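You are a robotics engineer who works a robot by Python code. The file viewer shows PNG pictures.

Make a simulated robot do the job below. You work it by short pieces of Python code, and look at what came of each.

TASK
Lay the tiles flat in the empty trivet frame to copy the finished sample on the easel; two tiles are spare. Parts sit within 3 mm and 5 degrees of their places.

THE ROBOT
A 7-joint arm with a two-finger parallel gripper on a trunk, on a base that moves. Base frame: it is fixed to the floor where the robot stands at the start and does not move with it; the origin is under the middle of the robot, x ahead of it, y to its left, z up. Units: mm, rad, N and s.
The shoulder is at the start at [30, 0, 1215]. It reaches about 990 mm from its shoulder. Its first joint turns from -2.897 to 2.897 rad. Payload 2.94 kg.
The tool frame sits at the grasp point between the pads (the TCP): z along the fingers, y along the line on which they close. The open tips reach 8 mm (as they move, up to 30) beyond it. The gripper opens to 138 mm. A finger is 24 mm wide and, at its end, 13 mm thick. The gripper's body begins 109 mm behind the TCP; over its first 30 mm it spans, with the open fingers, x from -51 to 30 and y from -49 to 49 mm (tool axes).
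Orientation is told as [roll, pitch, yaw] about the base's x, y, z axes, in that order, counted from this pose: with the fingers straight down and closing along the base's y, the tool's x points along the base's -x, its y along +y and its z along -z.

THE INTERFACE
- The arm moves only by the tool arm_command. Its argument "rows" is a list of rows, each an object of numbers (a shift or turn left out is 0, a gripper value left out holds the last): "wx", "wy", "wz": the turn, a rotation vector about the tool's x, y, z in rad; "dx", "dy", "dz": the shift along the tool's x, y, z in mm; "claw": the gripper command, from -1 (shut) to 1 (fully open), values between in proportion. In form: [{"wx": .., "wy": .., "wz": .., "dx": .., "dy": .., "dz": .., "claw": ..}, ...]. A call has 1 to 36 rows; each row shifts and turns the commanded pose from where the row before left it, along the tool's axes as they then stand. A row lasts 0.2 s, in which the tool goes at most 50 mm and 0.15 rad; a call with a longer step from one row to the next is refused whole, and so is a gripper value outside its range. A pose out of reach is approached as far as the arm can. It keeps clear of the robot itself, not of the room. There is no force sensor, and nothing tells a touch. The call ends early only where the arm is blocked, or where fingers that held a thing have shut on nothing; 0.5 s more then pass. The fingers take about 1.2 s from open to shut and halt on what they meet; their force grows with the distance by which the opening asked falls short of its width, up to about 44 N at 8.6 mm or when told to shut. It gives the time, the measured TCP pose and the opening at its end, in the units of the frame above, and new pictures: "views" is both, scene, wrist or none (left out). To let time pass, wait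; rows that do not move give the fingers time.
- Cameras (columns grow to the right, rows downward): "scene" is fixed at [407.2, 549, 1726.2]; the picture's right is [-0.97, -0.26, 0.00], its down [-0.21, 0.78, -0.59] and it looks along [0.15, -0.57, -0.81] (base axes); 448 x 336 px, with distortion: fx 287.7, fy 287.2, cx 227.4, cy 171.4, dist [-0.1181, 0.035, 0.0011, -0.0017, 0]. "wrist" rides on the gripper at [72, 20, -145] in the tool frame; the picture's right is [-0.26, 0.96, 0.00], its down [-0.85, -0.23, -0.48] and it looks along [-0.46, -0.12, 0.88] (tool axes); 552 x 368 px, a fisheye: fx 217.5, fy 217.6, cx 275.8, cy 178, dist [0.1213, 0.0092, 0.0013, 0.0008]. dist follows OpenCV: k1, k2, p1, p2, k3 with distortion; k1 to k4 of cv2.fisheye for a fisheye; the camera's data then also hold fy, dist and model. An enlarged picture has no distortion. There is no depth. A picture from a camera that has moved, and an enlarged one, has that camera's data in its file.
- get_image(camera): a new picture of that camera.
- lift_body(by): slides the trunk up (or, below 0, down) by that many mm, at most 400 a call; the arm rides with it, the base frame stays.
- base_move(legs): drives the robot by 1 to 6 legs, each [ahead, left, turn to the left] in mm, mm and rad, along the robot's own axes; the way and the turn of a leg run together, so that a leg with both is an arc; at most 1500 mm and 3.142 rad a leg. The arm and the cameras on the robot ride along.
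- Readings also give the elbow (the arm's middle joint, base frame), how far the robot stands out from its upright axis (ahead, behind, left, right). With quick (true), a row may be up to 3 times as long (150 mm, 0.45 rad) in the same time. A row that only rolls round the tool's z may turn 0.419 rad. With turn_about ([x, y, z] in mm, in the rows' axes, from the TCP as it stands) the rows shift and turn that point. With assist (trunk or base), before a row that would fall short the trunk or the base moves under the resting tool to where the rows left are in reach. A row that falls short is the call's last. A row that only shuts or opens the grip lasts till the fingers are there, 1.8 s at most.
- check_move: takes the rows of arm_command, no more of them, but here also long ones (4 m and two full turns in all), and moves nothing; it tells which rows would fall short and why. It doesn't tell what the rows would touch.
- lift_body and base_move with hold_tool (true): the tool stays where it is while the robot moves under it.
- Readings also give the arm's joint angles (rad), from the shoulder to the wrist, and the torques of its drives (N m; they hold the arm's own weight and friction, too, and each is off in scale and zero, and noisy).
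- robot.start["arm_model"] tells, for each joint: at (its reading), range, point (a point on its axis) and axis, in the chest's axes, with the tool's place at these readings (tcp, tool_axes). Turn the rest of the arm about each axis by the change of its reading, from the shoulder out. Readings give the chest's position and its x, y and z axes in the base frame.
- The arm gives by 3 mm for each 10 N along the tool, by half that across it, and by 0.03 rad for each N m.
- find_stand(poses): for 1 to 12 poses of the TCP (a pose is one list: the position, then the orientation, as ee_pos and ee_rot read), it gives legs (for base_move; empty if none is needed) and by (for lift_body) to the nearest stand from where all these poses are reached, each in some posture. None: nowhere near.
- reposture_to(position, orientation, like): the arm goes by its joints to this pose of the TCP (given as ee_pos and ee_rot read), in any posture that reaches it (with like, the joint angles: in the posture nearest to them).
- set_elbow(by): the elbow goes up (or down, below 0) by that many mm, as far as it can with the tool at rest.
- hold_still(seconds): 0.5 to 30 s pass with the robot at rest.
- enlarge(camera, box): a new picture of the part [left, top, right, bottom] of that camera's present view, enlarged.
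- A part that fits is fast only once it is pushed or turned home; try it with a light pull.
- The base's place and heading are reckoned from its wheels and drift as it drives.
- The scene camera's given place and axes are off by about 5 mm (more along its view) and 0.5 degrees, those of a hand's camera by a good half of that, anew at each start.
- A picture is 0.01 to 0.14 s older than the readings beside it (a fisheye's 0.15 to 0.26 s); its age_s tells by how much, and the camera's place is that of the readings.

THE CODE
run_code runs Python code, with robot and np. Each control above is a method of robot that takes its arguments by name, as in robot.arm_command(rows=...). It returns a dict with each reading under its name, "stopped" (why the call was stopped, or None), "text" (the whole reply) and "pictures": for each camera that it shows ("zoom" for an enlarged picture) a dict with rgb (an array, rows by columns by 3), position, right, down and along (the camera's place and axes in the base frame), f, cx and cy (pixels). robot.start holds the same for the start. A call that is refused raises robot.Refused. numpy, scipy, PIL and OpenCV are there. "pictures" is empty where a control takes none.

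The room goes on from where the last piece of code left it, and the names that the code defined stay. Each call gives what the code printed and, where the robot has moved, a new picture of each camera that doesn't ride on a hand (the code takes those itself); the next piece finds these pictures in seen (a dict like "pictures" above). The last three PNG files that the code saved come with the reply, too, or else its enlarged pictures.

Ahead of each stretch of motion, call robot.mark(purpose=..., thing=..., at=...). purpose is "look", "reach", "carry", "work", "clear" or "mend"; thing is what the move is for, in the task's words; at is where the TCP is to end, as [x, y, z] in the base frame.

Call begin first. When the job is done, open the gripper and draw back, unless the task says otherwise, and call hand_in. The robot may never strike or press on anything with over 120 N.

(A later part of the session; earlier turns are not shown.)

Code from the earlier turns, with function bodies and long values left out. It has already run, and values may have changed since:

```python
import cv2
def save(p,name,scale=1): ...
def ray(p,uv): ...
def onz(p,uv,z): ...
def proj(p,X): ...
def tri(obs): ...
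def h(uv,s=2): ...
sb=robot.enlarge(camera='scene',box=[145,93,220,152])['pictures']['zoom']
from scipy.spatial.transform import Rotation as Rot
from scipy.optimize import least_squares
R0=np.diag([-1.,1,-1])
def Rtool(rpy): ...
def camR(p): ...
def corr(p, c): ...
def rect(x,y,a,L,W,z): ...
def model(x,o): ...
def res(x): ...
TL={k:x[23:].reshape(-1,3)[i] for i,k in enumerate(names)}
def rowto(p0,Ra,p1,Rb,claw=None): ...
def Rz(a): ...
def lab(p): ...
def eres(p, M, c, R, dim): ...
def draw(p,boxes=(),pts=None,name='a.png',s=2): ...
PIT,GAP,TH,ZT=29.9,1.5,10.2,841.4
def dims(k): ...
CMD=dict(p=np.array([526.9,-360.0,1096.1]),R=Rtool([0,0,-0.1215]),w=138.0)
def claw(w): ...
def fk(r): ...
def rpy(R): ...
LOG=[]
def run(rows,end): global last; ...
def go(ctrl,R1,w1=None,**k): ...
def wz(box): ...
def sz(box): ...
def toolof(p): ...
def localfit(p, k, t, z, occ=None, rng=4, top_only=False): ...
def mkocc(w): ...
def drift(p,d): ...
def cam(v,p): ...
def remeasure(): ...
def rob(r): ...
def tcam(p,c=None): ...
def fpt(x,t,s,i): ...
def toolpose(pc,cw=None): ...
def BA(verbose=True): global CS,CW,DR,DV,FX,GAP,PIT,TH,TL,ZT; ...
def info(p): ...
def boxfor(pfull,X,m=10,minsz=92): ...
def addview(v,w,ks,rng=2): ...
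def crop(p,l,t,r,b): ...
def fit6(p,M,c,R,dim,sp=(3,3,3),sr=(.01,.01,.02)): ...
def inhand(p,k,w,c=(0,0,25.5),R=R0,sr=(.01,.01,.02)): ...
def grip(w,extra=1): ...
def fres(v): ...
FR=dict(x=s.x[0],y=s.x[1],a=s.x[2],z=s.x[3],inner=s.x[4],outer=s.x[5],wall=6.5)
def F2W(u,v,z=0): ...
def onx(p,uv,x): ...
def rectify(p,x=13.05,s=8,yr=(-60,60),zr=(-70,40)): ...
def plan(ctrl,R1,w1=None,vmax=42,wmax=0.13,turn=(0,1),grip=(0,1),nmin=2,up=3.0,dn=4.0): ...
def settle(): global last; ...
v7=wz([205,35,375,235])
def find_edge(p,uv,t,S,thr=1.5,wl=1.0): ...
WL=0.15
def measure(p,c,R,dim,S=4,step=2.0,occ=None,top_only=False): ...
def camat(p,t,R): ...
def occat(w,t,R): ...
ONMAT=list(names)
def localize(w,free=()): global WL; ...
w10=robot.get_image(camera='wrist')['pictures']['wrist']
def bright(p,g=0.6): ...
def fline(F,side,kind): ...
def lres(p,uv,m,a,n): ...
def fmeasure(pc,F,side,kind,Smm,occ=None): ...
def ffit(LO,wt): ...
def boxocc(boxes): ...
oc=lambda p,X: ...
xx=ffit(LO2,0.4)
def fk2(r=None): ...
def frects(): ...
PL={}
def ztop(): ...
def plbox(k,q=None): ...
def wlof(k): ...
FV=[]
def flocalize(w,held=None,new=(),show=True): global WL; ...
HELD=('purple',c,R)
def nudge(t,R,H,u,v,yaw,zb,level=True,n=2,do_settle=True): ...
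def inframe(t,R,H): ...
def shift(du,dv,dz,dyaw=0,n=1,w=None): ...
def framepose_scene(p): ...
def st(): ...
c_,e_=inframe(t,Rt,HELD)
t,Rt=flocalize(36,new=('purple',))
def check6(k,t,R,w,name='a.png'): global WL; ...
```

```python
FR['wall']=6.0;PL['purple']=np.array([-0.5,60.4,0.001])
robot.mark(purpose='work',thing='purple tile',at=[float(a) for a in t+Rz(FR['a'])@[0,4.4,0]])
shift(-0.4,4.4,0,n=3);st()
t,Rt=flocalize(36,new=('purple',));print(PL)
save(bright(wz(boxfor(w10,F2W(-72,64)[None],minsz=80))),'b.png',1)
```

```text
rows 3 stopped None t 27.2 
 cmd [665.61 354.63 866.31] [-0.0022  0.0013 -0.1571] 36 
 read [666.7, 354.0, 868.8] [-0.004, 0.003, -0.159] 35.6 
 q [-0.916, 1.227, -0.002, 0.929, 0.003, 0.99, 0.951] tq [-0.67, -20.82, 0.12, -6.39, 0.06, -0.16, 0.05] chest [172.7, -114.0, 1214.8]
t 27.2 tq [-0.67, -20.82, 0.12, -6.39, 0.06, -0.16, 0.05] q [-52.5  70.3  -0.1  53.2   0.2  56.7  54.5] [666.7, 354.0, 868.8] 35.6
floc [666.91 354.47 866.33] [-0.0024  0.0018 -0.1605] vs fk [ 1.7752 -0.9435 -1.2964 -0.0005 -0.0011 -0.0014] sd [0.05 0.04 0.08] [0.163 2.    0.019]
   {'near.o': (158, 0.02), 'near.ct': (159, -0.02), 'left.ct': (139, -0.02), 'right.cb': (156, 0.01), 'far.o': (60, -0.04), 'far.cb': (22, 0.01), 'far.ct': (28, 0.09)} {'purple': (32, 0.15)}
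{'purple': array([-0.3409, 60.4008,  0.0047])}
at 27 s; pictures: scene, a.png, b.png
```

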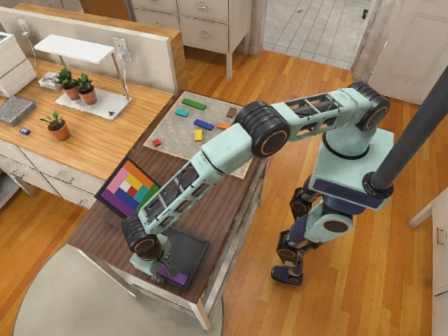

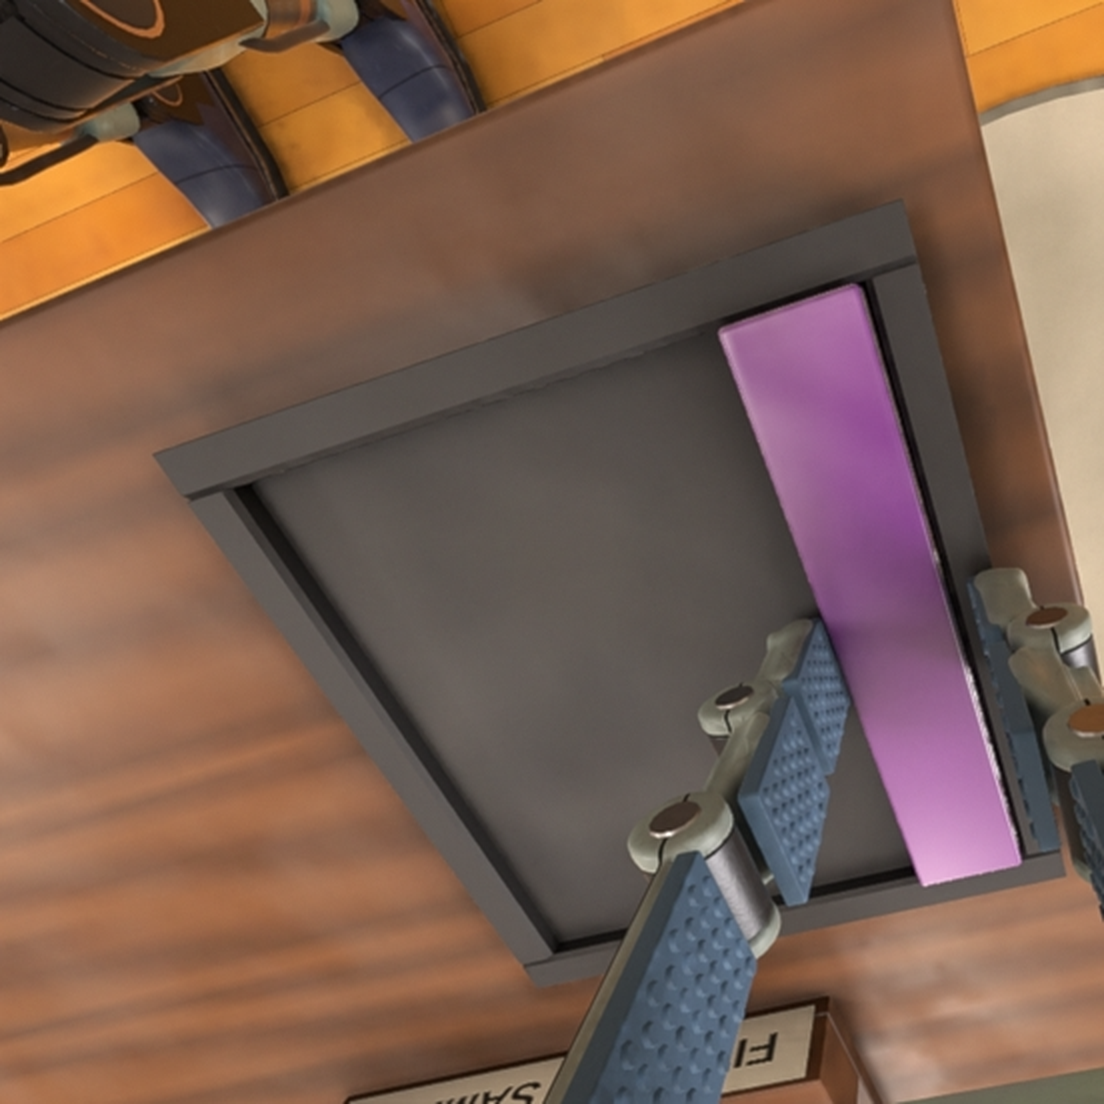

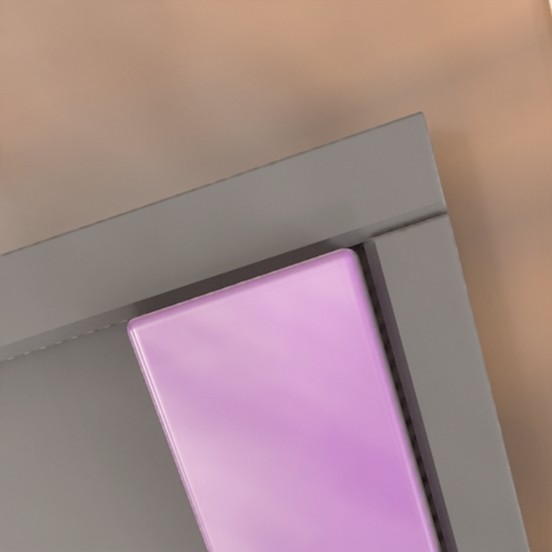

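```python
settle();st()
t,Rt=flocalize(36,new=('purple',),show=False);print(PL)
save(bright(wz(boxfor(w10,F2W(-72,64)[None],minsz=80))),'b.png',1)
print(framepose_scene(sz([130,215,220,300])))
```

```text
t 27.7 tq [-0.01, -21.39, 0.2, -6.09, 0.02, -0.3, 0.01] q [-52.4  70.3  -0.1  53.2   0.2  56.7  54.5] [666.7, 354.0, 868.8] 35.6
floc [665.95 353.38 866.3 ] [-0.0029  0.001  -0.1607] vs fk [-0.004  -1.2286 -1.3261 -0.0011 -0.0018  0.0002] sd [0.04 0.03 0.06] [0.158 0.063 0.001]
   {'near.o': (158, 0.02), 'near.ct': (159, -0.01), 'left.o': (58, 0.08), 'left.ct': (141, -0.04), 'right.o': (189, -0.04), 'right.cb': (189, -0.0), 'right.ct': (151, 0.07), 'far.o': (61, -0.04), 'far.cb': (28, 0.01), 'far.ct': (28, 0.08)} {'purple': (196, 0.08)}
{'purple': array([-0.4804, 60.6126, -0.0007])}
{'right': (91, array([0.02, 0.06, 0.1 ])), 'near': (97, array([-0.08, -0.04, -0.01])), 'far': (28, array([-0.91, -0.11,  0.53])), 'left': (54, array([-0.04, -0.02,  0.04]))}
at 28 s; pictures: scene, b.png
```

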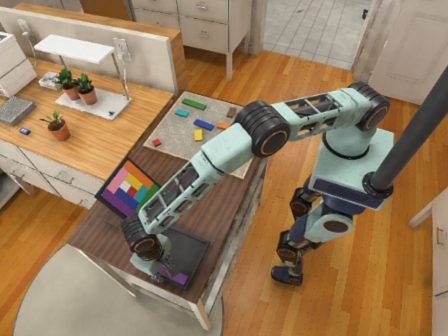

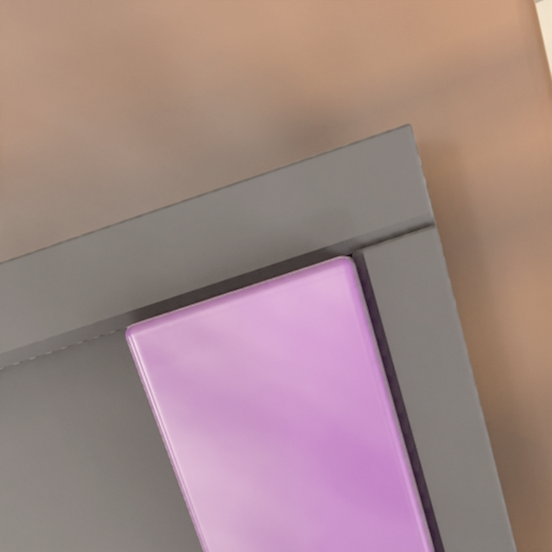

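```python
def T4(p,R): T=np.eye(4);T[:3,:3]=R;T[:3,3]=p;return T
reb={5:T4([825.71,-197.98,883.26],Rtool([0,0.0008,-1.553])),9:T4(FV[0]['t'],FV[0]['R']),10:T4(FV[1]['t'],FV[1]['R'])}
G=np.eye(4);TR=[]
for i in range(len(LOG)-1,3,-1):
    TR.append((G@T4(LOG[i][0]['p'],LOG[i][0]['R']),LOG[i][1]))
    if i in reb: G=G@reb[i]@np.linalg.inv(T4(LOG[i-1][0]['p'],LOG[i-1][0]['R']))
TR=TR[::-1]
def gres(v):
    Q=Rot.from_rotvec(v[3:]).as_matrix();c0=np.array([700,100,865.]);out=[]
    for T,r in TR:
        f,R=fk2(r);out.append(np.r_[f-(Q@(T[:3,3]-c0)+c0+v[:3]),Rot.from_matrix(R@(Q@T[:3,:3]).T).as_rotvec()*250])
    return np.array(out)
s=least_squares(lambda v:gres(v).ravel(),np.zeros(6),x_scale='jac');print(s.x);print(np.c_[[r['clock'] for _,r in TR],gres(s.x)*[1,1,1,4,4,4]].round(1))
Q=Rot.from_rotvec(s.x[3:]).as_matrix();c0=np.array([700,100,865.])
CMD.update(p=Q@(CMD['p']-c0)+c0+s.x[:3],R=Q@CMD['R']);print(CMD['p'],rpy(CMD['R']))
FOFF=np.mean([f['t']-f['t0'] for f in FV[:9]],0);FROT=np.mean([Rot.from_matrix(f['R']@f['Q0'].T).as_rotvec() for f in FV[:9]],0);print(FOFF,FROT)
def polydist(A,B):
    d=min(min(-cv2.pointPolygonTest(P[:,:2].astype(np.float32),(float(q[0]),float(q[1])),True) for q in Qq) for P,Qq in((A,B),(B,A)));return d
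def room(k,yaw,w,off=(0,0)):
    c=np.r_[TL[k][:2],0]+Rz(yaw)@[off[0],off[1],0];o=[]
    for s_ in(1,-1):
        f=c+Rz(yaw)@[0,s_*(w/2+6.75),0];F=rect(f[0],f[1],yaw,26,13.5,0)
        o.append(min((round(polydist(F,rect(*TL[j],*dims(j)[:2],0)),1),j) for j in ONMAT if j!=k))
    return o
for k,dy,w in[('white',0,44),('red',0,44),('red',np.pi/2,44),('yellow',np.pi/2,70),('teal',np.pi/2,70),('blue',np.pi/2,98),('pink',0,44),('orange',np.pi/2,130),('green',0,44)]: print(k,room(k,TL[k][2]+dy,w))
print([room('blue',TL['blue'][2]+np.pi/2,98,(o,0)) for o in(2,3,4)])
ps=cam('s',sb);print('mat rim inner',onz(ps,h([(37,576),(478,0)]),ZT-11),onz(ps,h([(305,665)]),ZT-11))
save(sz([140,95,190,150]),'a.png',3);save(v7,'b.png',2)
```

```text
[0.5555 1.2254 1.037  0.0008 0.0016 0.0017]
[[10.  -0.1  0.4  0.8  0.5  3.2  3.9]
 [11.5 -0.2  0.2 -0.1  1.   1.7  2.1]
 [12.7 -0.2  0.2 -0.1  1.   1.7  2.1]
 [13.4 -0.3 -0.3  0.5  0.9  1.4  0.2]
 [17.6  0.8  0.8 -0.6  2.6 -2.2  3. ]
 [19.  -0.7  0.2 -0.1 -0.5 -0.  -0. ]
 [20.1  0.  -0.1  1.1  1.9 -0.1 -1.2]
 [21.  -0.2 -0.4 -0.   1.9 -0.1 -1.2]
 [21.9  0.9 -1.4  0.2 -0.4 -0.  -3.8]
 [24.1 -0.2  0.2 -0.7 -0.1 -2.1  3.7]
 [25.  -0.   0.2 -0.1  0.9 -1.1  4.7]
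 [26.5  0.8  0.2 -0.9 -0.5 -0.  -3.8]
 [27.2 -0.6 -0.4  0.  -0.5 -0.  -3.8]]
[665.7384 355.7943 867.6166] [-0.0016  0.003  -0.1554]
[ 0.3351 -1.3854 -0.7582] [-0.0006 -0.0014 -0.0013]
white [(27.1, 'grey'), (6.5, 'orange')]
red [(173.8, 'yellow'), (123.4, 'yellow')]
red [(132.7, 'yellow'), (154.8, 'teal')]
yellow [(29.8, 'grey'), (2.6, 'blue')]
teal [(32.5, 'blue'), (50.8, 'green')]
blue [(0.1, 'orange'), (33.2, 'teal')]
pink [(32.3, 'orange'), (73.6, 'orange')]
orange [(18.8, 'pink'), (-3.6, 'blue')]
green [(23.3, 'teal'), (80.8, 'teal')]
[[(2.1, 'orange'), (33.2, 'teal')], [(3.1, 'orange'), (33.2, 'teal')], [(4.1, 'orange'), (33.2, 'teal')]]
mat rim inner [[ 945.5908 -121.0238  827.0449]
 [ 898.865  -479.1885  827.0449]] [[ 831.4114 -106.4385  827.0449]]
at 28 s; pictures: a.png, b.png
```

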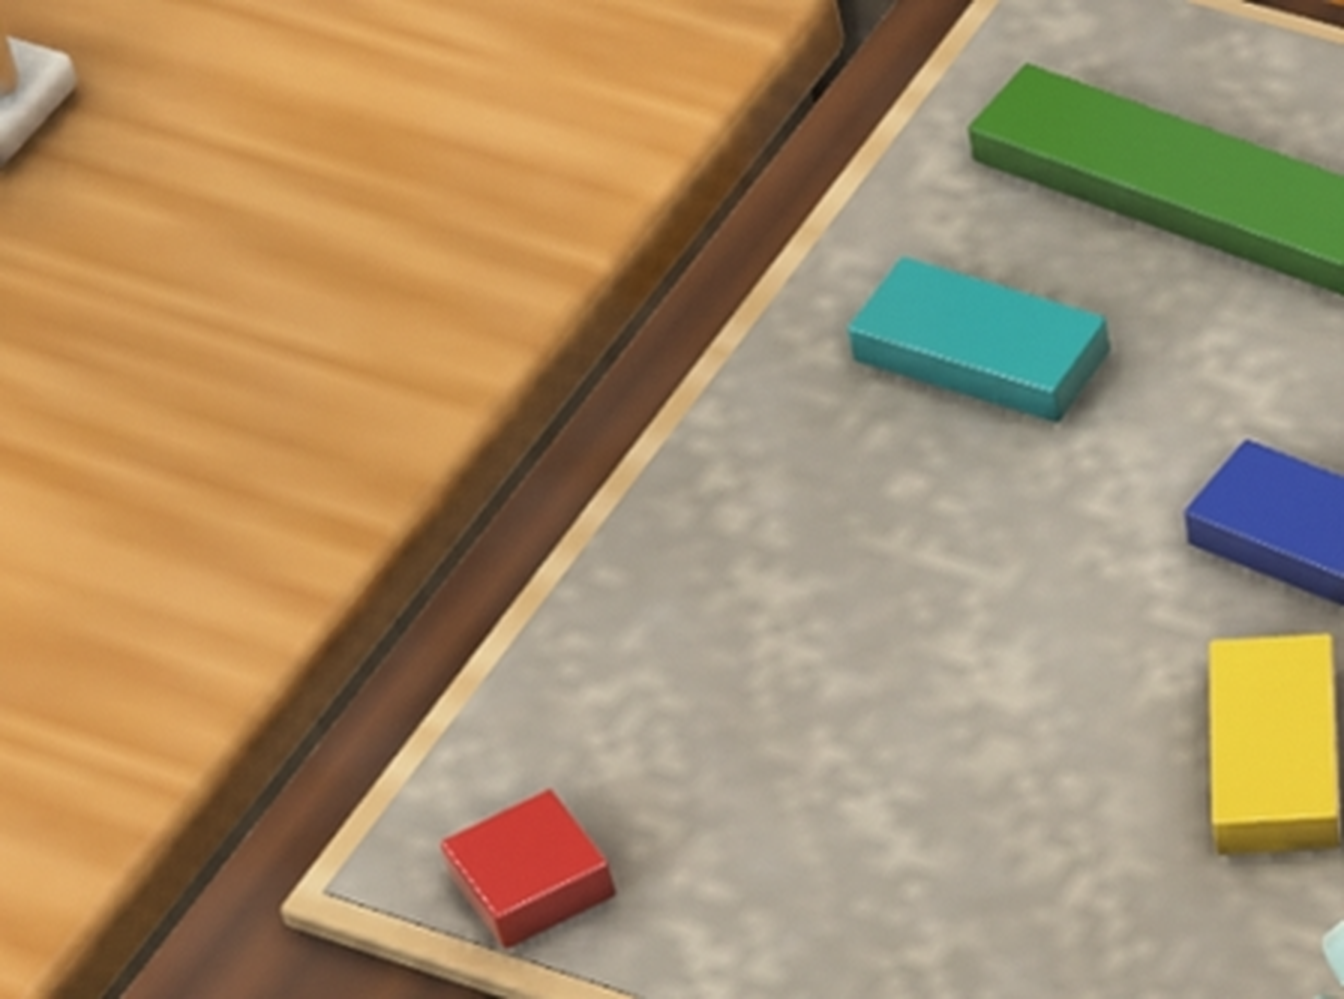

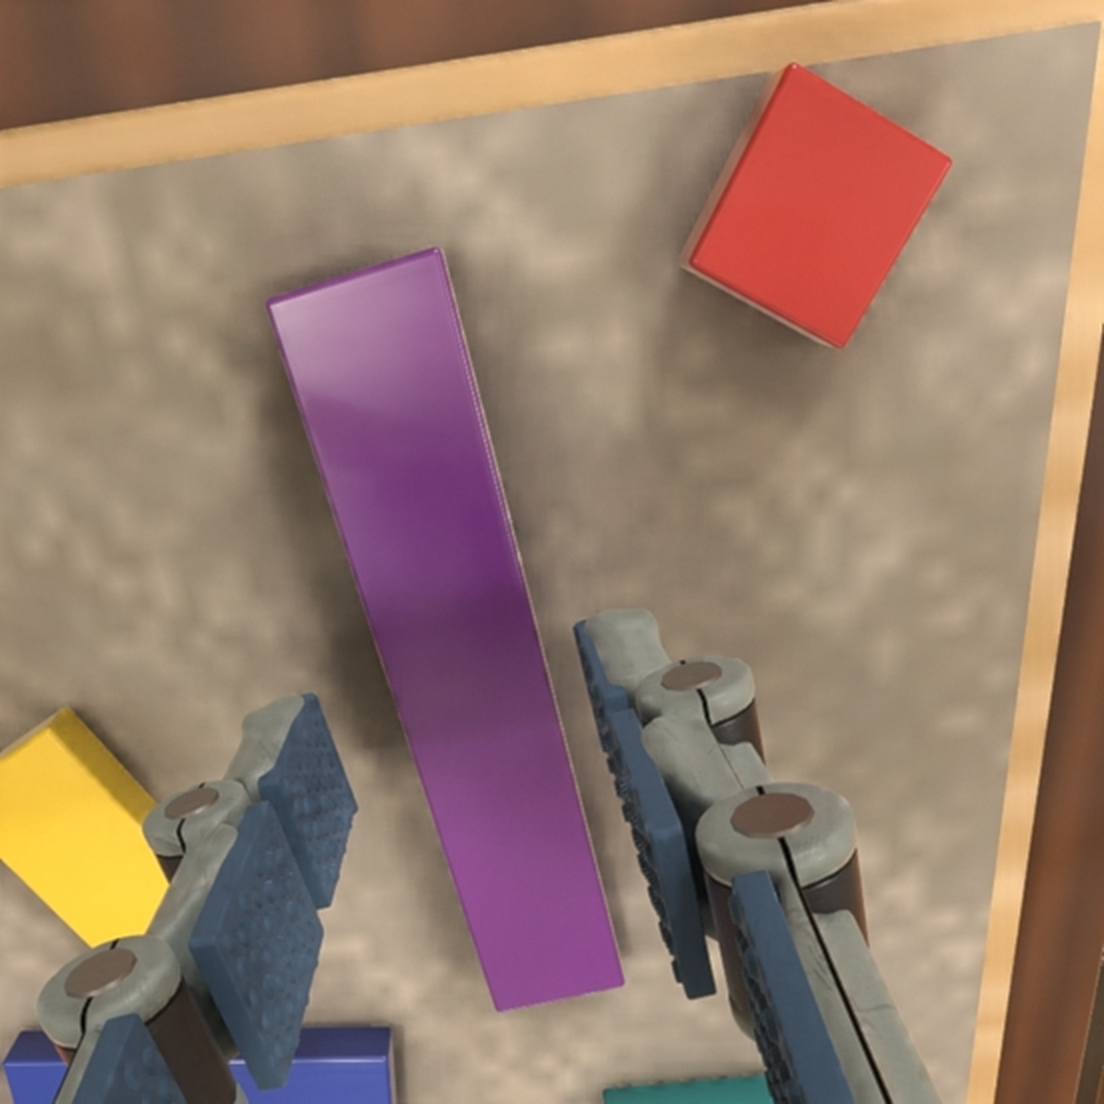

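```python
FOFF=np.array([0.3,-1.3,-1.25])
def reach(k,yaw,w,gz,off=(0,0),via=(),lead=None,H=38):
    g=np.r_[TL[k][:2],ZT+gz]+Rz(yaw)@[off[0],off[1],0];p=CMD['p']
    ctrl=[p+(np.array([0,0,H]) if lead is None else lead)]+list(via)+[g+[0,0,H+12],g+[0,0,min(20,H/2)],g]
    rows,end,pts=plan(ctrl,Rtool([0,0,yaw]),w,vmax=47,wmax=0.145,turn=(0.06,0.85),grip=(0.08,0.6),dn=5)
    c=robot.check_move(rows=rows)
    if 'every row' not in c['text']: print(c['text']);raise RuntimeError('reach')
    robot.mark(purpose='reach',thing=k+' tile',at=[float(a) for a in g])
    run(rows,end);settle()
    t,R=localize(w);print('vision-cmd',(t-CMD['p']).round(2),'tile in tool',(R.T@(np.r_[TL[k][:2],ZT]-t)).round(2))
    return t,R
t,Rt=reach('white',TL['white'][2],43,21.9,via=[[630,120,915]],lead=Rz(FR['a'])@[0,-8,42])
```

```text
rows 17 stopped None t 31.5 
 cmd [ 602.17 -242.98  859.94] [-0.      0.     -0.9503] 43 
 read [602.2, -244.1, 861.5] [-0.005, -0.004, -0.951] 42.7 
 q [0.098, 0.761, -0.101, 2.046, 0.188, 0.342, 0.482] tq [0.08, -14.87, -0.62, -2.83, -0.03, -0.22, -0.02] chest [172.7, -114.0, 1214.8]
loc [ 602.36 -243.47  862.16] [-0.0041 -0.0049 -0.9501] vs fk [-0.0807 -0.0923  0.0994  0.0001 -0.0019  0.0007] sd [0.06 0.07 0.08] ['white', 'yellow', 'brown', 'pink', 'grey', 'orange'] rms 0.143
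vision-cmd [ 0.19 -0.48  2.21] tile in tool [ 0.62  0.23 24.11]
at 32 s; pictures: scene, a.png
```

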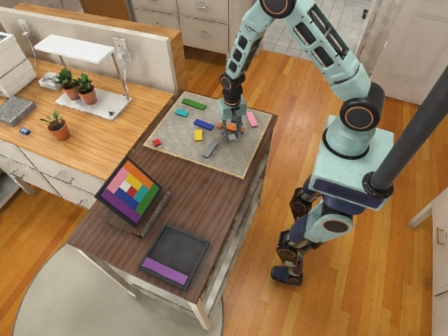

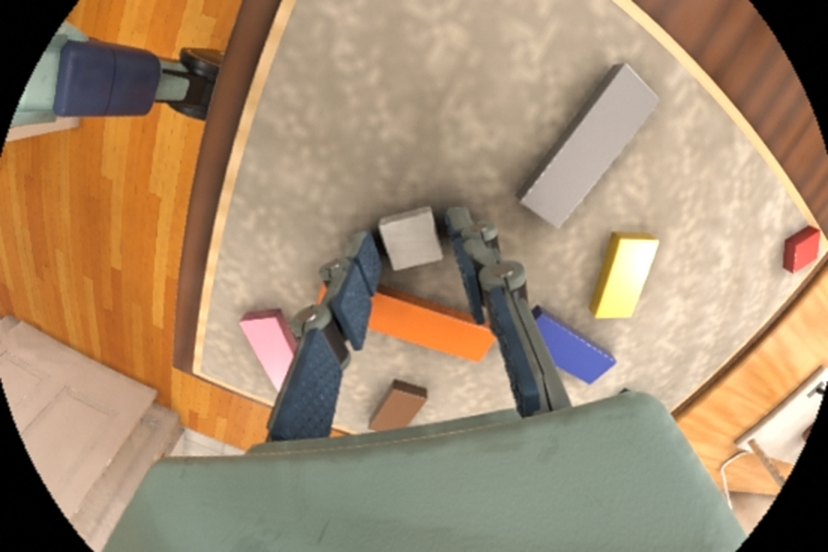

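```python
def rebase(t,R,kp=1.0,kr=0.5):
    CMD['p']=CMD['p']+kp*(t-CMD['p']);CMD['R']=Rot.from_rotvec(kr*Rot.from_matrix(R@CMD['R'].T).as_rotvec()).as_matrix()@CMD['R']
def inhand2(k,w,c,R,sp=(1,1,.3),sr=(.003,.003,.03),name=None):
    global WL
    wf=robot.get_image(camera='wrist')['pictures']['wrist'];d=dims(k);X=rect(0,0,0,d[0],d[1],0)@R.T+c
    a,B=toolof(wf);p=wz(boxfor(wf,X@B.T+a,minsz=70));lab(p);pc=tcam(p);oc=occat(w,np.zeros(3),np.eye(3));WL=wlof(k);c1,R1=c,R
    for S in(1.5,0.7,0.5):
        M=measure(pc,c1,R1,d,S=max(2,S*p['f']/190),step=1.0,occ=oc)
        c1,R1,e,sd=fit6(pc,M,c,R,d,sp=sp,sr=sr)
    WL=0.15
    print('in hand',c1.round(2),'moved',(c1-c).round(2),Rot.from_matrix(R.T@R1).as_rotvec(),'rms %.2f'%e,sd[:3].round(2),sd[5].round(4),np.bincount(M[:,0].astype(int)))
    if name: draw(pc,[rect(0,0,0,d[0],d[1],0)@R1.T+c1],M[:,2:],name)
    return (k,c1,R1)
def close(k,t,R,gz,wt):
    rebase(t,R);dz=ZT+gz-t[2];rows=[]
    if abs(dz)>0.6:
        rows,end,_=plan([CMD['p']+[0,0,dz]],CMD['R'],nmin=1);CMD.update(end)
    run(rows+[dict(claw=claw(wt-10)),dict(claw=claw(wt-10),dz=0.0)],dict(w=wt-10))
    ONMAT.remove(k);t,R=localize(wt) if len(ONMAT)>2 else fk2()
    c=R.T@(np.r_[TL[k][:2],ZT]-t);c[1]=0;Q=R.T@Rz(TL[k][2])
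    e=Rot.from_matrix(R0@Q).as_euler('xyz');e[2]=np.round(e[2]/(np.pi/2))*np.pi/2-0.002
    return inhand2(k,wt,c,R0@Rot.from_euler('xyz',e).as_matrix(),sr=(.003,.003,.004),name='b.png')
HELD=close('white',t,Rt,21.9,29.6)
```

```text
rows 3 stopped None t 33.1 
 cmd [ 602.36 -243.47  859.94] [-0.0021 -0.0025 -0.9502] 19.6 
 read [602.9, -243.6, 859.5] [-0.005, -0.004, -0.951] 29.7 
 q [0.098, 0.766, -0.099, 2.046, 0.188, 0.339, 0.482] tq [-0.11, -14.61, -0.94, -3.0, -0.03, -0.09, 0.0] chest [172.7, -114.0, 1214.8]
loc [ 602.47 -243.4   860.16] [-0.0044 -0.0051 -0.9499] vs fk [-0.0319  0.0564  0.083  -0.0004 -0.0019  0.0012] sd [0.07 0.09 0.08] ['yellow', 'brown', 'pink', 'grey'] rms 0.141
in hand [ 0.87 -0.   21.9 ] moved [ 0.24 -0.   -0.22] [-0.0002 -0.0038  0.0009] rms 0.10 [0.1  1.   0.23] 0.0031 [ 0  0  0  0 19  0 21 24]
at 33 s; pictures: scene, a.png, b.png
```

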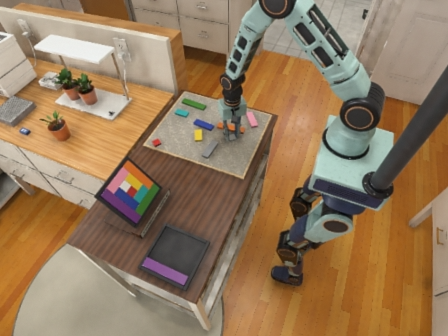

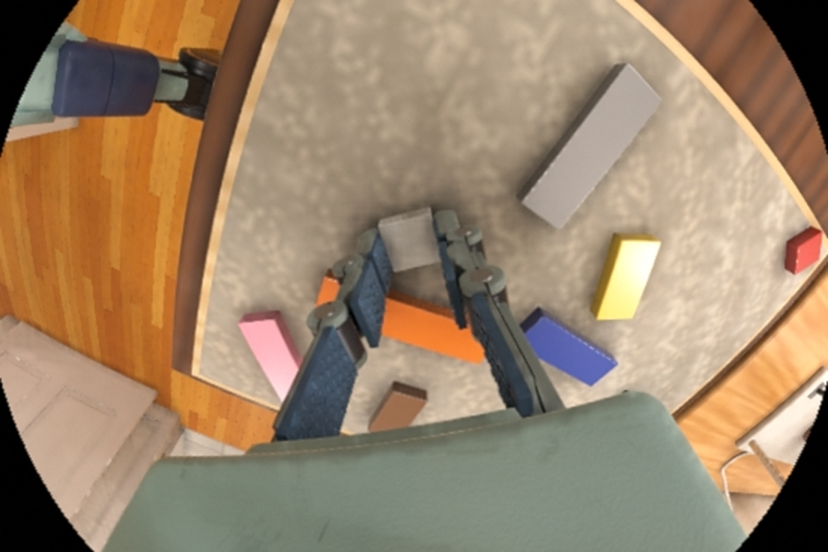

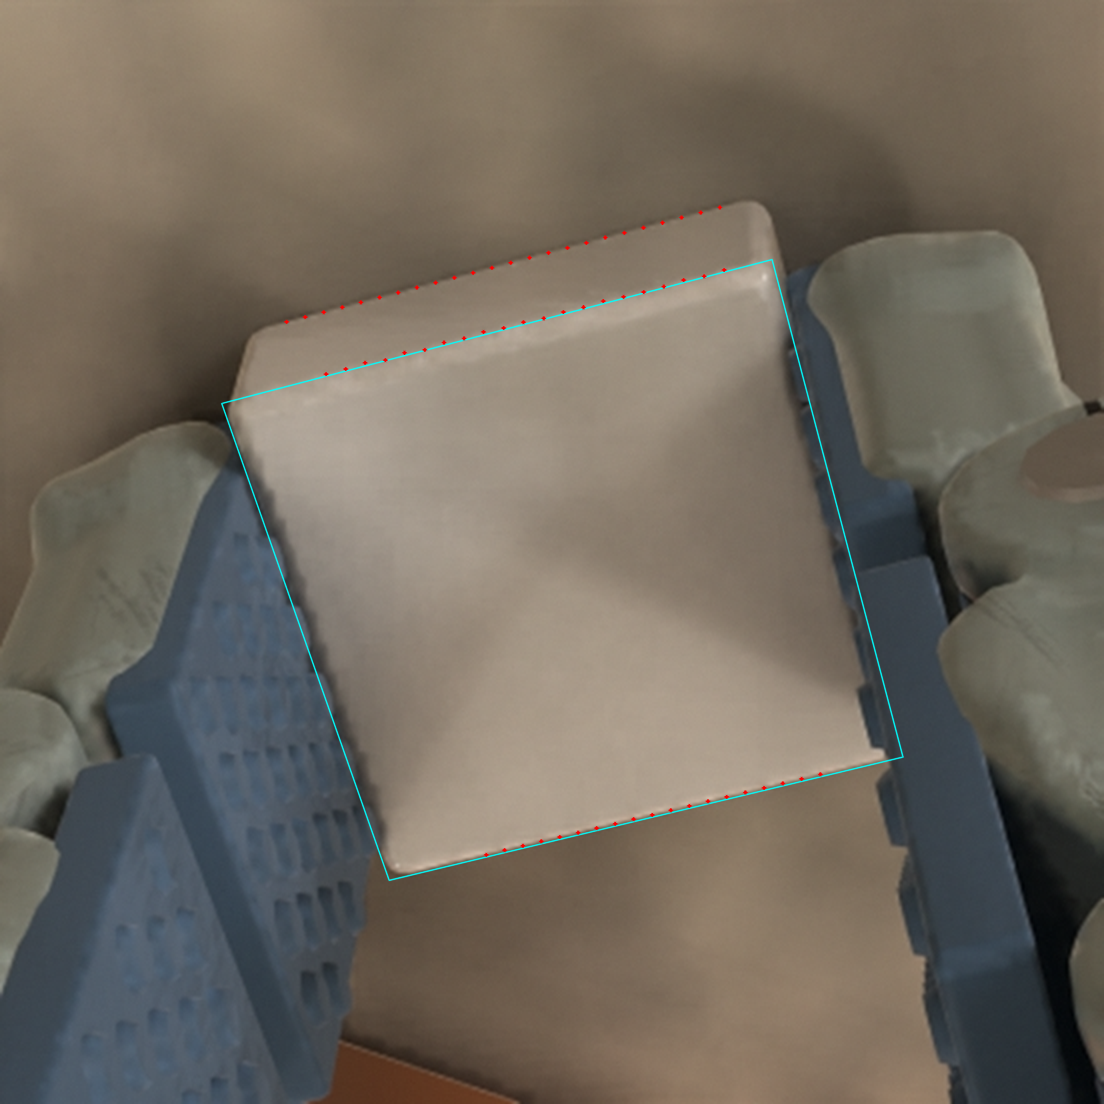

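```python
def toolfor(H,u,v,yaw,zb):
    Rn=Rz(FR['a']+yaw)@H[2].T;return F2W(u,v,zb+TH)-Rn@H[1],Rn
def carry(H,u,v,yaw,zb,via=(),zend=-6,Hh=38):
    g,Rn=toolfor(H,u,v,yaw,zb);g=g-FOFF;Rn=Rot.from_rotvec(-FROT).as_matrix()@Rn;p=CMD['p']
    rows,end,pts=plan([p+[0,0,42]]+list(via)+[g+[0,0,Hh+14],g+[0,0,20],g],Rn,vmax=46,wmax=0.14,turn=(0.06,0.85),dn=5)
    c=robot.check_move(rows=rows)
    if 'every row' not in c['text']: print(c['text']);raise RuntimeError('reach')
    robot.mark(purpose='carry',thing=H[0]+' tile',at=[float(a) for a in g+[0,0,zend-zb]])
    run(rows,end);settle()
def look(w,H=None,new=(),show=True):
    t,R=flocalize(w,H,new=new,show=show);print('vision-cmd',(t-CMD['p']).round(2),Rot.from_matrix(R@CMD['R'].T).as_rotvec());st()
    if H is not None: inframe(t,R,H)
    return t,R
import inspect
_fk2=fk2
def fkF(r=None):
    t,R=_fk2(r)
    return (t+np.array([0.35,-1.4,-0.85]),R) if t[1]>100 else (t,R)
fk2=fkF
carry(HELD,28.3,-1.5,0,-2,via=[[640,40,912]])
HELD=inhand2('white',29.6,HELD[1],HELD[2],sp=(.3,.3,.3),sr=(.002,.002,.003),name='b.png')
t,Rt=look(29.6,HELD)
```

```text
rows 16 stopped None t 36.8 
 cmd [683.82 285.77 866.23] [-0.0038  0.0002 -0.1529] 19.6 
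 read [684.3, 287.0, 866.7] [-0.002, 0.003, -0.152] 29.7 
 q [-0.824, 1.126, -0.014, 1.152, 0.019, 0.866, 0.836] tq [-0.18, -20.64, -0.18, -5.4, -0.04, -0.23, 0.04] chest [172.6, -114.0, 1214.8]
in hand [ 0.93 -0.   21.81] moved [ 0.06 -0.   -0.09] [-0.     -0.0014  0.0002] rms 0.06 [0.09 0.3  0.22] 0.0025 [ 0  0  0  0 19  0 21 24]
floc [684.3  285.29 864.98] [-0.0015  0.0018 -0.1531] vs fk [ 0.3521 -0.6165 -0.1512 -0.0018 -0.0004 -0.0023] sd [0.04 0.07 0.03] []
   {'near.o': (113, -0.01), 'near.ct': (86, 0.03), 'left.o': (131, 0.0), 'right.o': (141, -0.05), 'right.cb': (130, -0.0), 'right.ct': (127, 0.04), 'far.o': (23, -0.01), 'far.cb': (21, 0.03), 'far.ct': (21, 0.09)} {'purple': (174, 0.06)}
vision-cmd [ 0.48 -0.49 -1.25] [ 0.0025  0.0012 -0.0001]
t 37.3 tq [-0.18, -20.37, -0.04, -5.69, -0.02, -0.12, 0.01] q [-47.3  64.5  -0.8  66.    1.1  49.6  47.9] [684.4, 286.9, 866.9] 29.7
tile u,v [28.22 -0.61] bottom over rim -1.90 rpy [0.0026 0.0017 0.0014] tips over rim -0.46
at 37 s; pictures: scene, b.png, a.png
```

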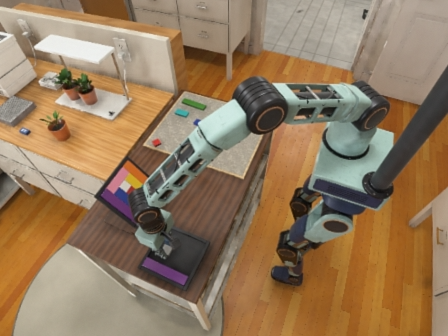

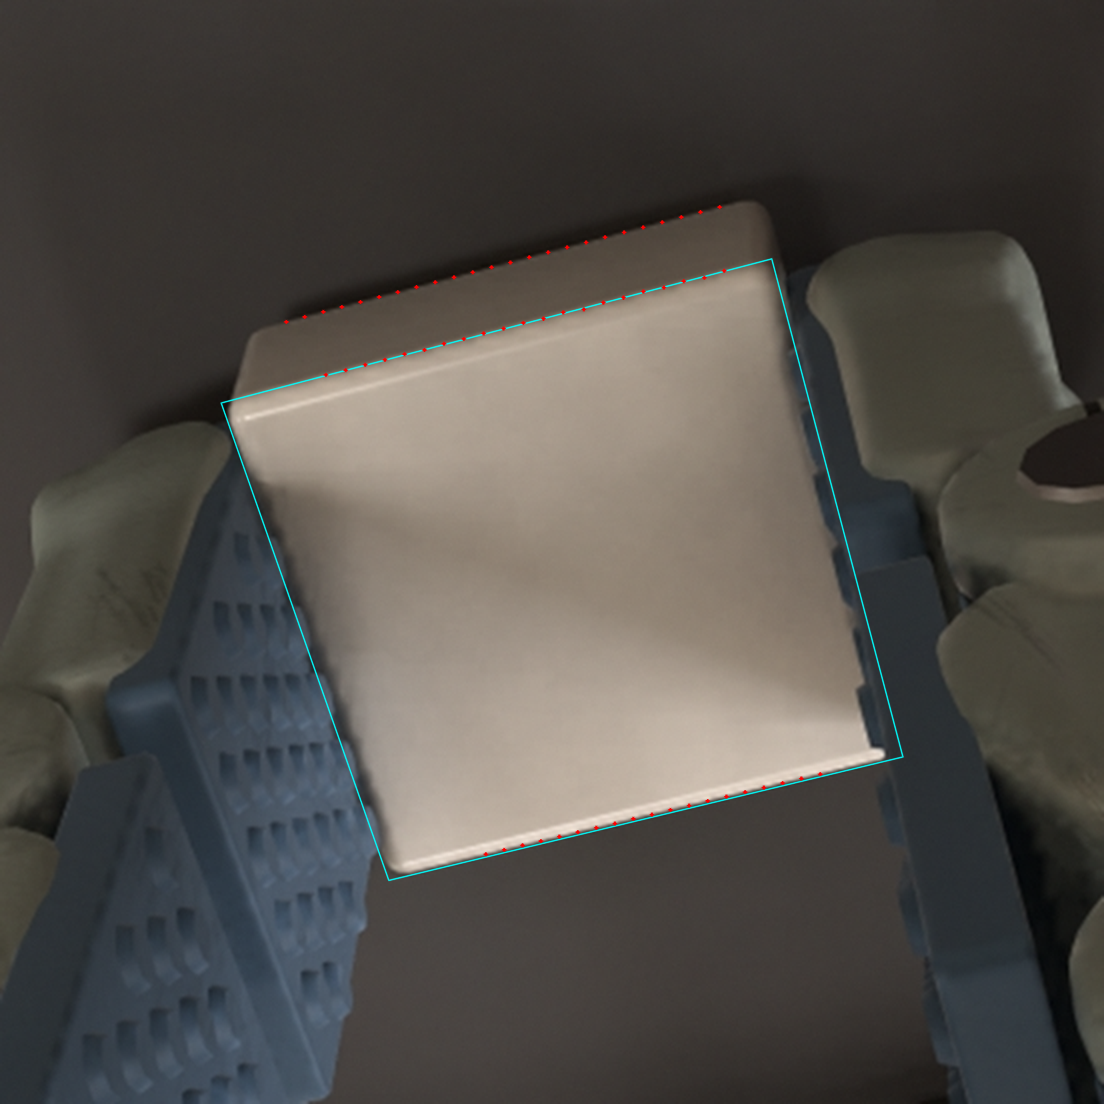

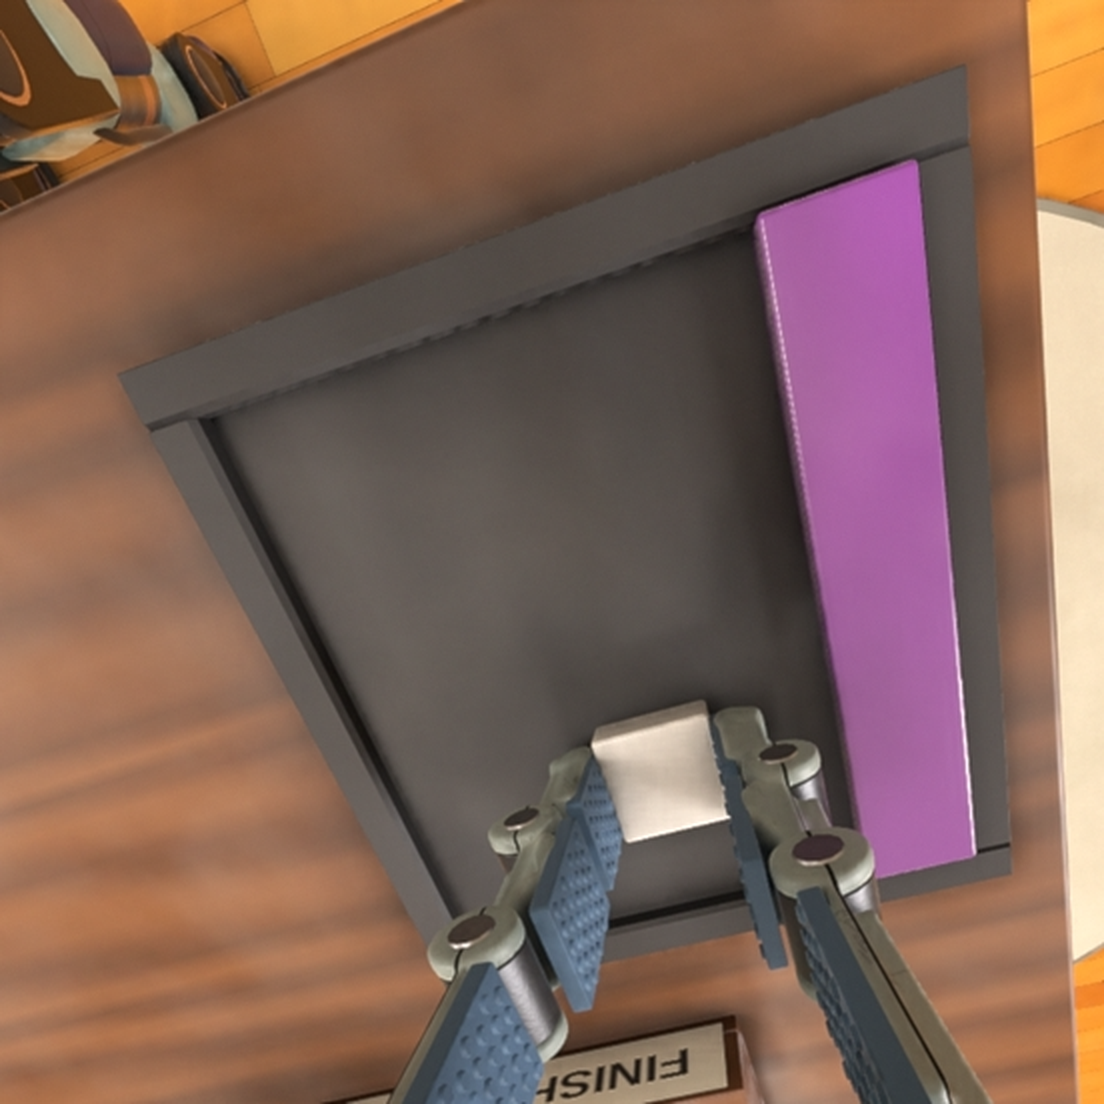

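```python
def setdown(H,du,dv,dz,wopen,guess,n=2,dyaw=0):
    rows,end,_=plan([CMD['p']+Rz(FR['a'])@[du,dv,dz]],Rz(dyaw)@CMD['R'],nmin=n);run(rows,end)
    return release(H,wopen,guess)
def release(H,wopen,guess,others=()):
    robot.mark(purpose='clear',thing=H[0]+' tile',at=[float(a) for a in CMD['p']])
    grip(wopen,1);PL[H[0]]=np.array(guess,float)
    t,R=look(wopen,new=(H[0],)+tuple(others));print({k:v.round(3) for k,v in PL.items()});return t,R
t,Rt=setdown(HELD,0,-0.5,-4.2,43,[28.3,-1.5,0])
import shutil;shutil.copy('a.png','c.png')
t,Rt=reach('red',TL['red'][2],43,21.7,via=[[660,30,915],[760,-90,915]])
```

```text
rows 2 stopped None t 37.8 
 cmd [683.75 285.28 862.03] [-0.0038  0.0002 -0.1529] 19.6 
 read [683.5, 286.2, 862.4] [-0.002, 0.002, -0.152] 29.7 
 q [-0.826, 1.133, -0.014, 1.148, 0.019, 0.862, 0.836] tq [-0.64, -19.13, -0.38, -5.3, -0.08, -0.25, 0.05] chest [172.6, -114.0, 1214.8]
rows 2 stopped None t 38.8 
 cmd [683.75 285.28 862.03] [-0.0038  0.0002 -0.1529] 43 
 read [684.1, 285.1, 861.9] [-0.002, 0.002, -0.152] 43.7 
 q [-0.826, 1.134, -0.016, 1.148, 0.019, 0.86, 0.836] tq [-0.09, -20.35, -0.04, -5.59, -0.02, -0.12, 0.01] chest [172.7, -114.0, 1214.8]
floc [684.25 285.29 860.26] [-0.0021  0.0009 -0.1531] vs fk [-0.3867  0.1773 -0.3996 -0.0011 -0.0001 -0.0017] sd [0.04 0.06 0.03] [0.151 0.163 0.014]
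   {'near.o': (106, -0.01), 'near.ct': (77, 0.03), 'left.o': (129, 0.0), 'right.o': (128, -0.04), 'right.cb': (116, -0.0), 'right.ct': (119, 0.04), 'far.o': (56, -0.03), 'far.cb': (50, 0.02), 'far.ct': (50, 0.08)} {'purple': (165, 0.06), 'white': (63, 0.14)}
vision-cmd [ 0.5   0.01 -1.76] [ 0.0018  0.0004 -0.0002]
t 38.8 tq [-0.09, -20.35, -0.04, -5.59, -0.02, -0.12, 0.01] q [-47.3  65.   -0.9  65.8   1.1  49.3  47.9] [684.1, 285.1, 861.9] 43.7
{'purple': array([-0.48 , 60.613, -0.001]), 'white': array([28.337, -0.75 , -0.001])}
rows 16 stopped None t 42.5 
 cmd [ 898.87 -135.98  859.74] [ 0.      0.     -0.6931] 43 
 read [899.9, -136.3, 858.3] [-0.001, 0.0, -0.688] 43.4 
 q [-0.12, 1.429, -0.103, 0.534, 0.108, 1.182, 0.632] tq [-0.46, -22.59, -0.56, -6.22, -0.03, -0.2, -0.01] chest [172.8, -113.9, 1214.8]
loc [ 899.44 -135.42  858.86] [-0.0011 -0.0026 -0.6889] vs fk [-0.7416  0.5205 -0.3671 -0.0005 -0.0002  0.0002] sd [0.09 0.11 0.19] ['red', 'yellow', 'teal', 'blue', 'green'] rms 0.149
vision-cmd [ 0.57  0.56 -0.89] tile in tool [ 0.14 -0.77 20.81]
at 43 s; pictures: scene, c.png, a.png
```

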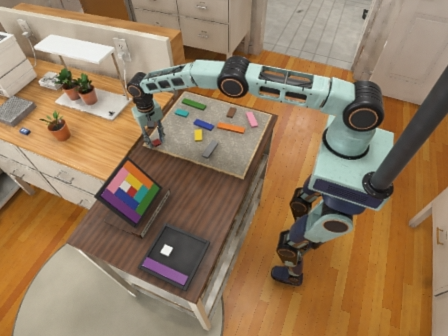

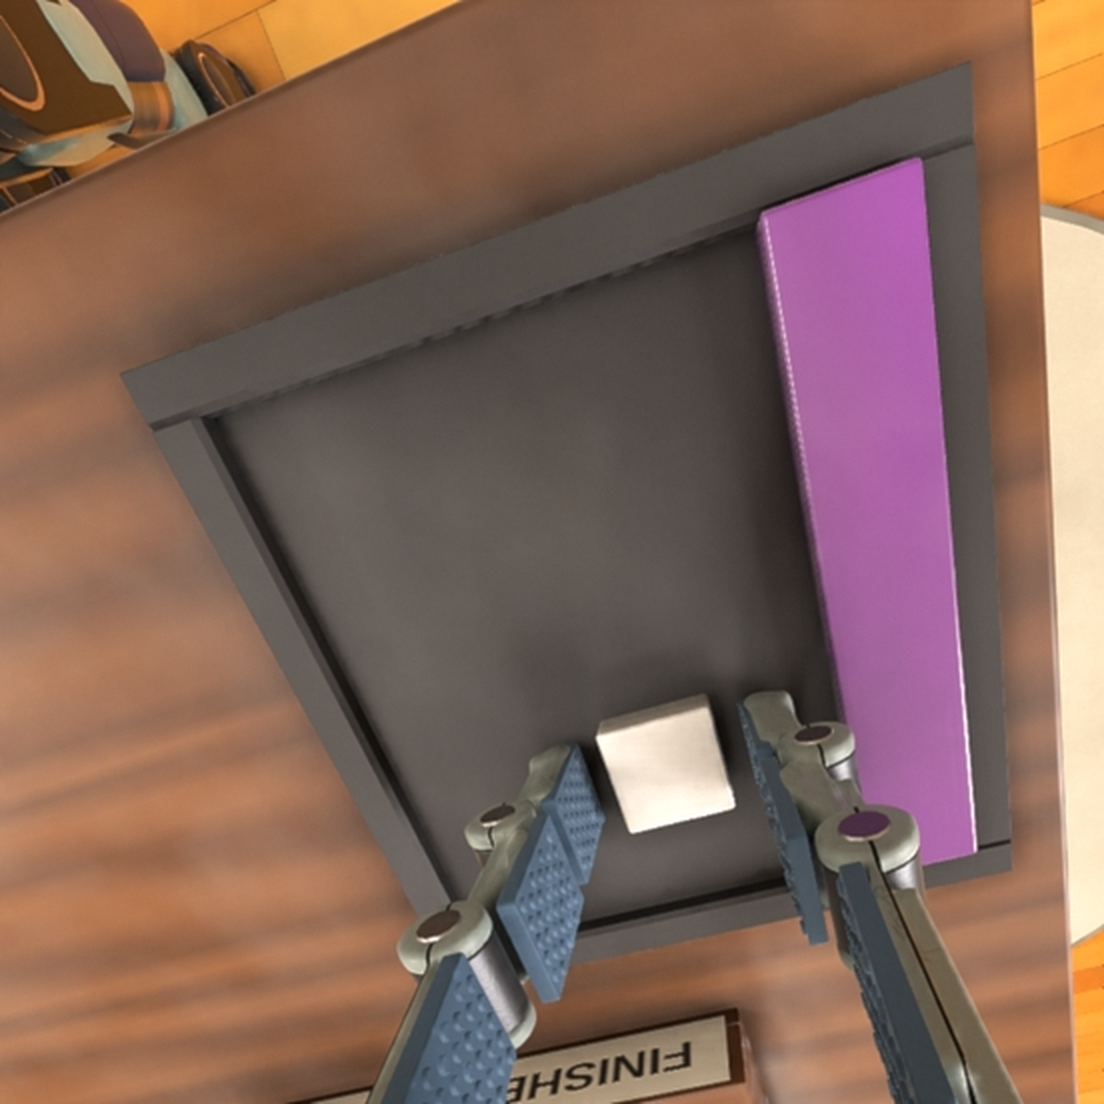

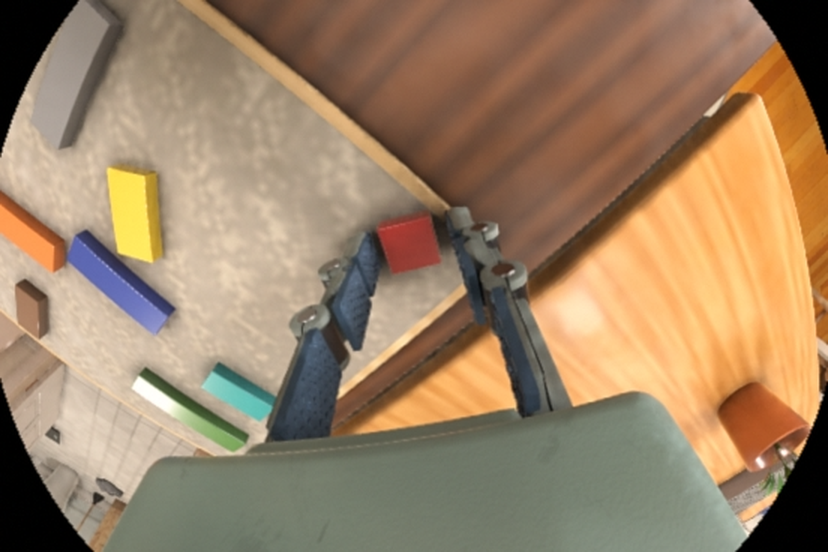

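```python
HELD=close('red',t,Rt,21.0,29.6)
FOFF=np.array([0.3,-0.7,-1.1])
carry(HELD,-5.0,-1.0,0,-1.5,via=[[770,-90,912],[655,30,912]])
HELD=inhand2('red',29.6,HELD[1],HELD[2],sp=(.3,.3,.3),sr=(.002,.002,.003),name='b.png')
t,Rt=look(29.6,HELD)
```

```text
rows 2 stopped None t 43.9 
 cmd [ 899.44 -135.42  858.86] [-0.0005 -0.0013 -0.691 ] 19.6 
 read [900.0, -136.2, 858.6] [-0.002, -0.003, -0.693] 29.6 
 q [-0.12, 1.428, -0.103, 0.536, 0.108, 1.18, 0.637] tq [-0.17, -22.16, -0.55, -6.27, -0.01, -0.15, 0.01] chest [172.7, -114.0, 1214.8]
loc [ 899.49 -135.78  858.85] [-0.0005 -0.0024 -0.6957] vs fk [-0.6884  0.1535 -0.3796  0.0001 -0.0004 -0.0013] sd [0.18 0.2  0.27] ['yellow', 'teal', 'blue', 'green'] rms 0.148
in hand [ 0.2  -0.   20.77] moved [-0.21 -0.   -0.03] [-0.0002 -0.0036  0.0009] rms 0.10 [0.1  1.   0.23] 0.0032 [ 0  0  0  0 20  0 21 24]
rows 17 stopped None t 47.8 
 cmd [650.38 290.83 865.45] [ 0.      0.0027 -0.153 ] 19.6 
 read [650.0, 290.5, 866.5] [0.002, 0.003, -0.151] 29.6 
 q [-0.862, 1.066, -0.005, 1.283, 0.009, 0.792, 0.881] tq [-0.17, -20.02, -0.08, -5.23, -0.04, -0.22, 0.03] chest [172.7, -114.0, 1214.8]
in hand [ 0.22 -0.   20.78] moved [0.02 0.   0.01] [-0.0001 -0.0006  0.0002] rms 0.04 [0.09 0.3  0.21] 0.0025 [ 0  0  0  0 20  0 21 24]
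floc [650.32 290.11 865.51] [ 0.0017  0.     -0.1521] vs fk [-0.4238 -0.3233 -0.4777 -0.0007  0.0001 -0.0025] sd [0.03 0.06 0.03] []
   {'near.o': (131, 0.02), 'near.ct': (130, -0.02), 'left.o': (134, 0.0), 'right.o': (107, -0.05), 'right.cb': (94, 0.0), 'right.ct': (90, 0.05), 'far.o': (70, -0.04), 'far.cb': (51, -0.0), 'far.ct': (59, 0.08)} {'purple': (112, 0.07), 'white': (29, 0.14)}
vision-cmd [-0.06 -0.72  0.06] [ 0.0012 -0.0029  0.0008]
t 48.3 tq [-0.13, -19.69, 0.04, -5.39, -0.01, -0.11, 0.0] q [-49.4  61.   -0.3  73.5   0.5  45.4  50.5] [650.1, 290.4, 866.7] 29.6
tile u,v [-5.35 -1.03] bottom over rim -0.35 rpy [ 0.002  -0.0018  0.0023] tips over rim 0.07
at 48 s; pictures: scene, b.png, a.png
```

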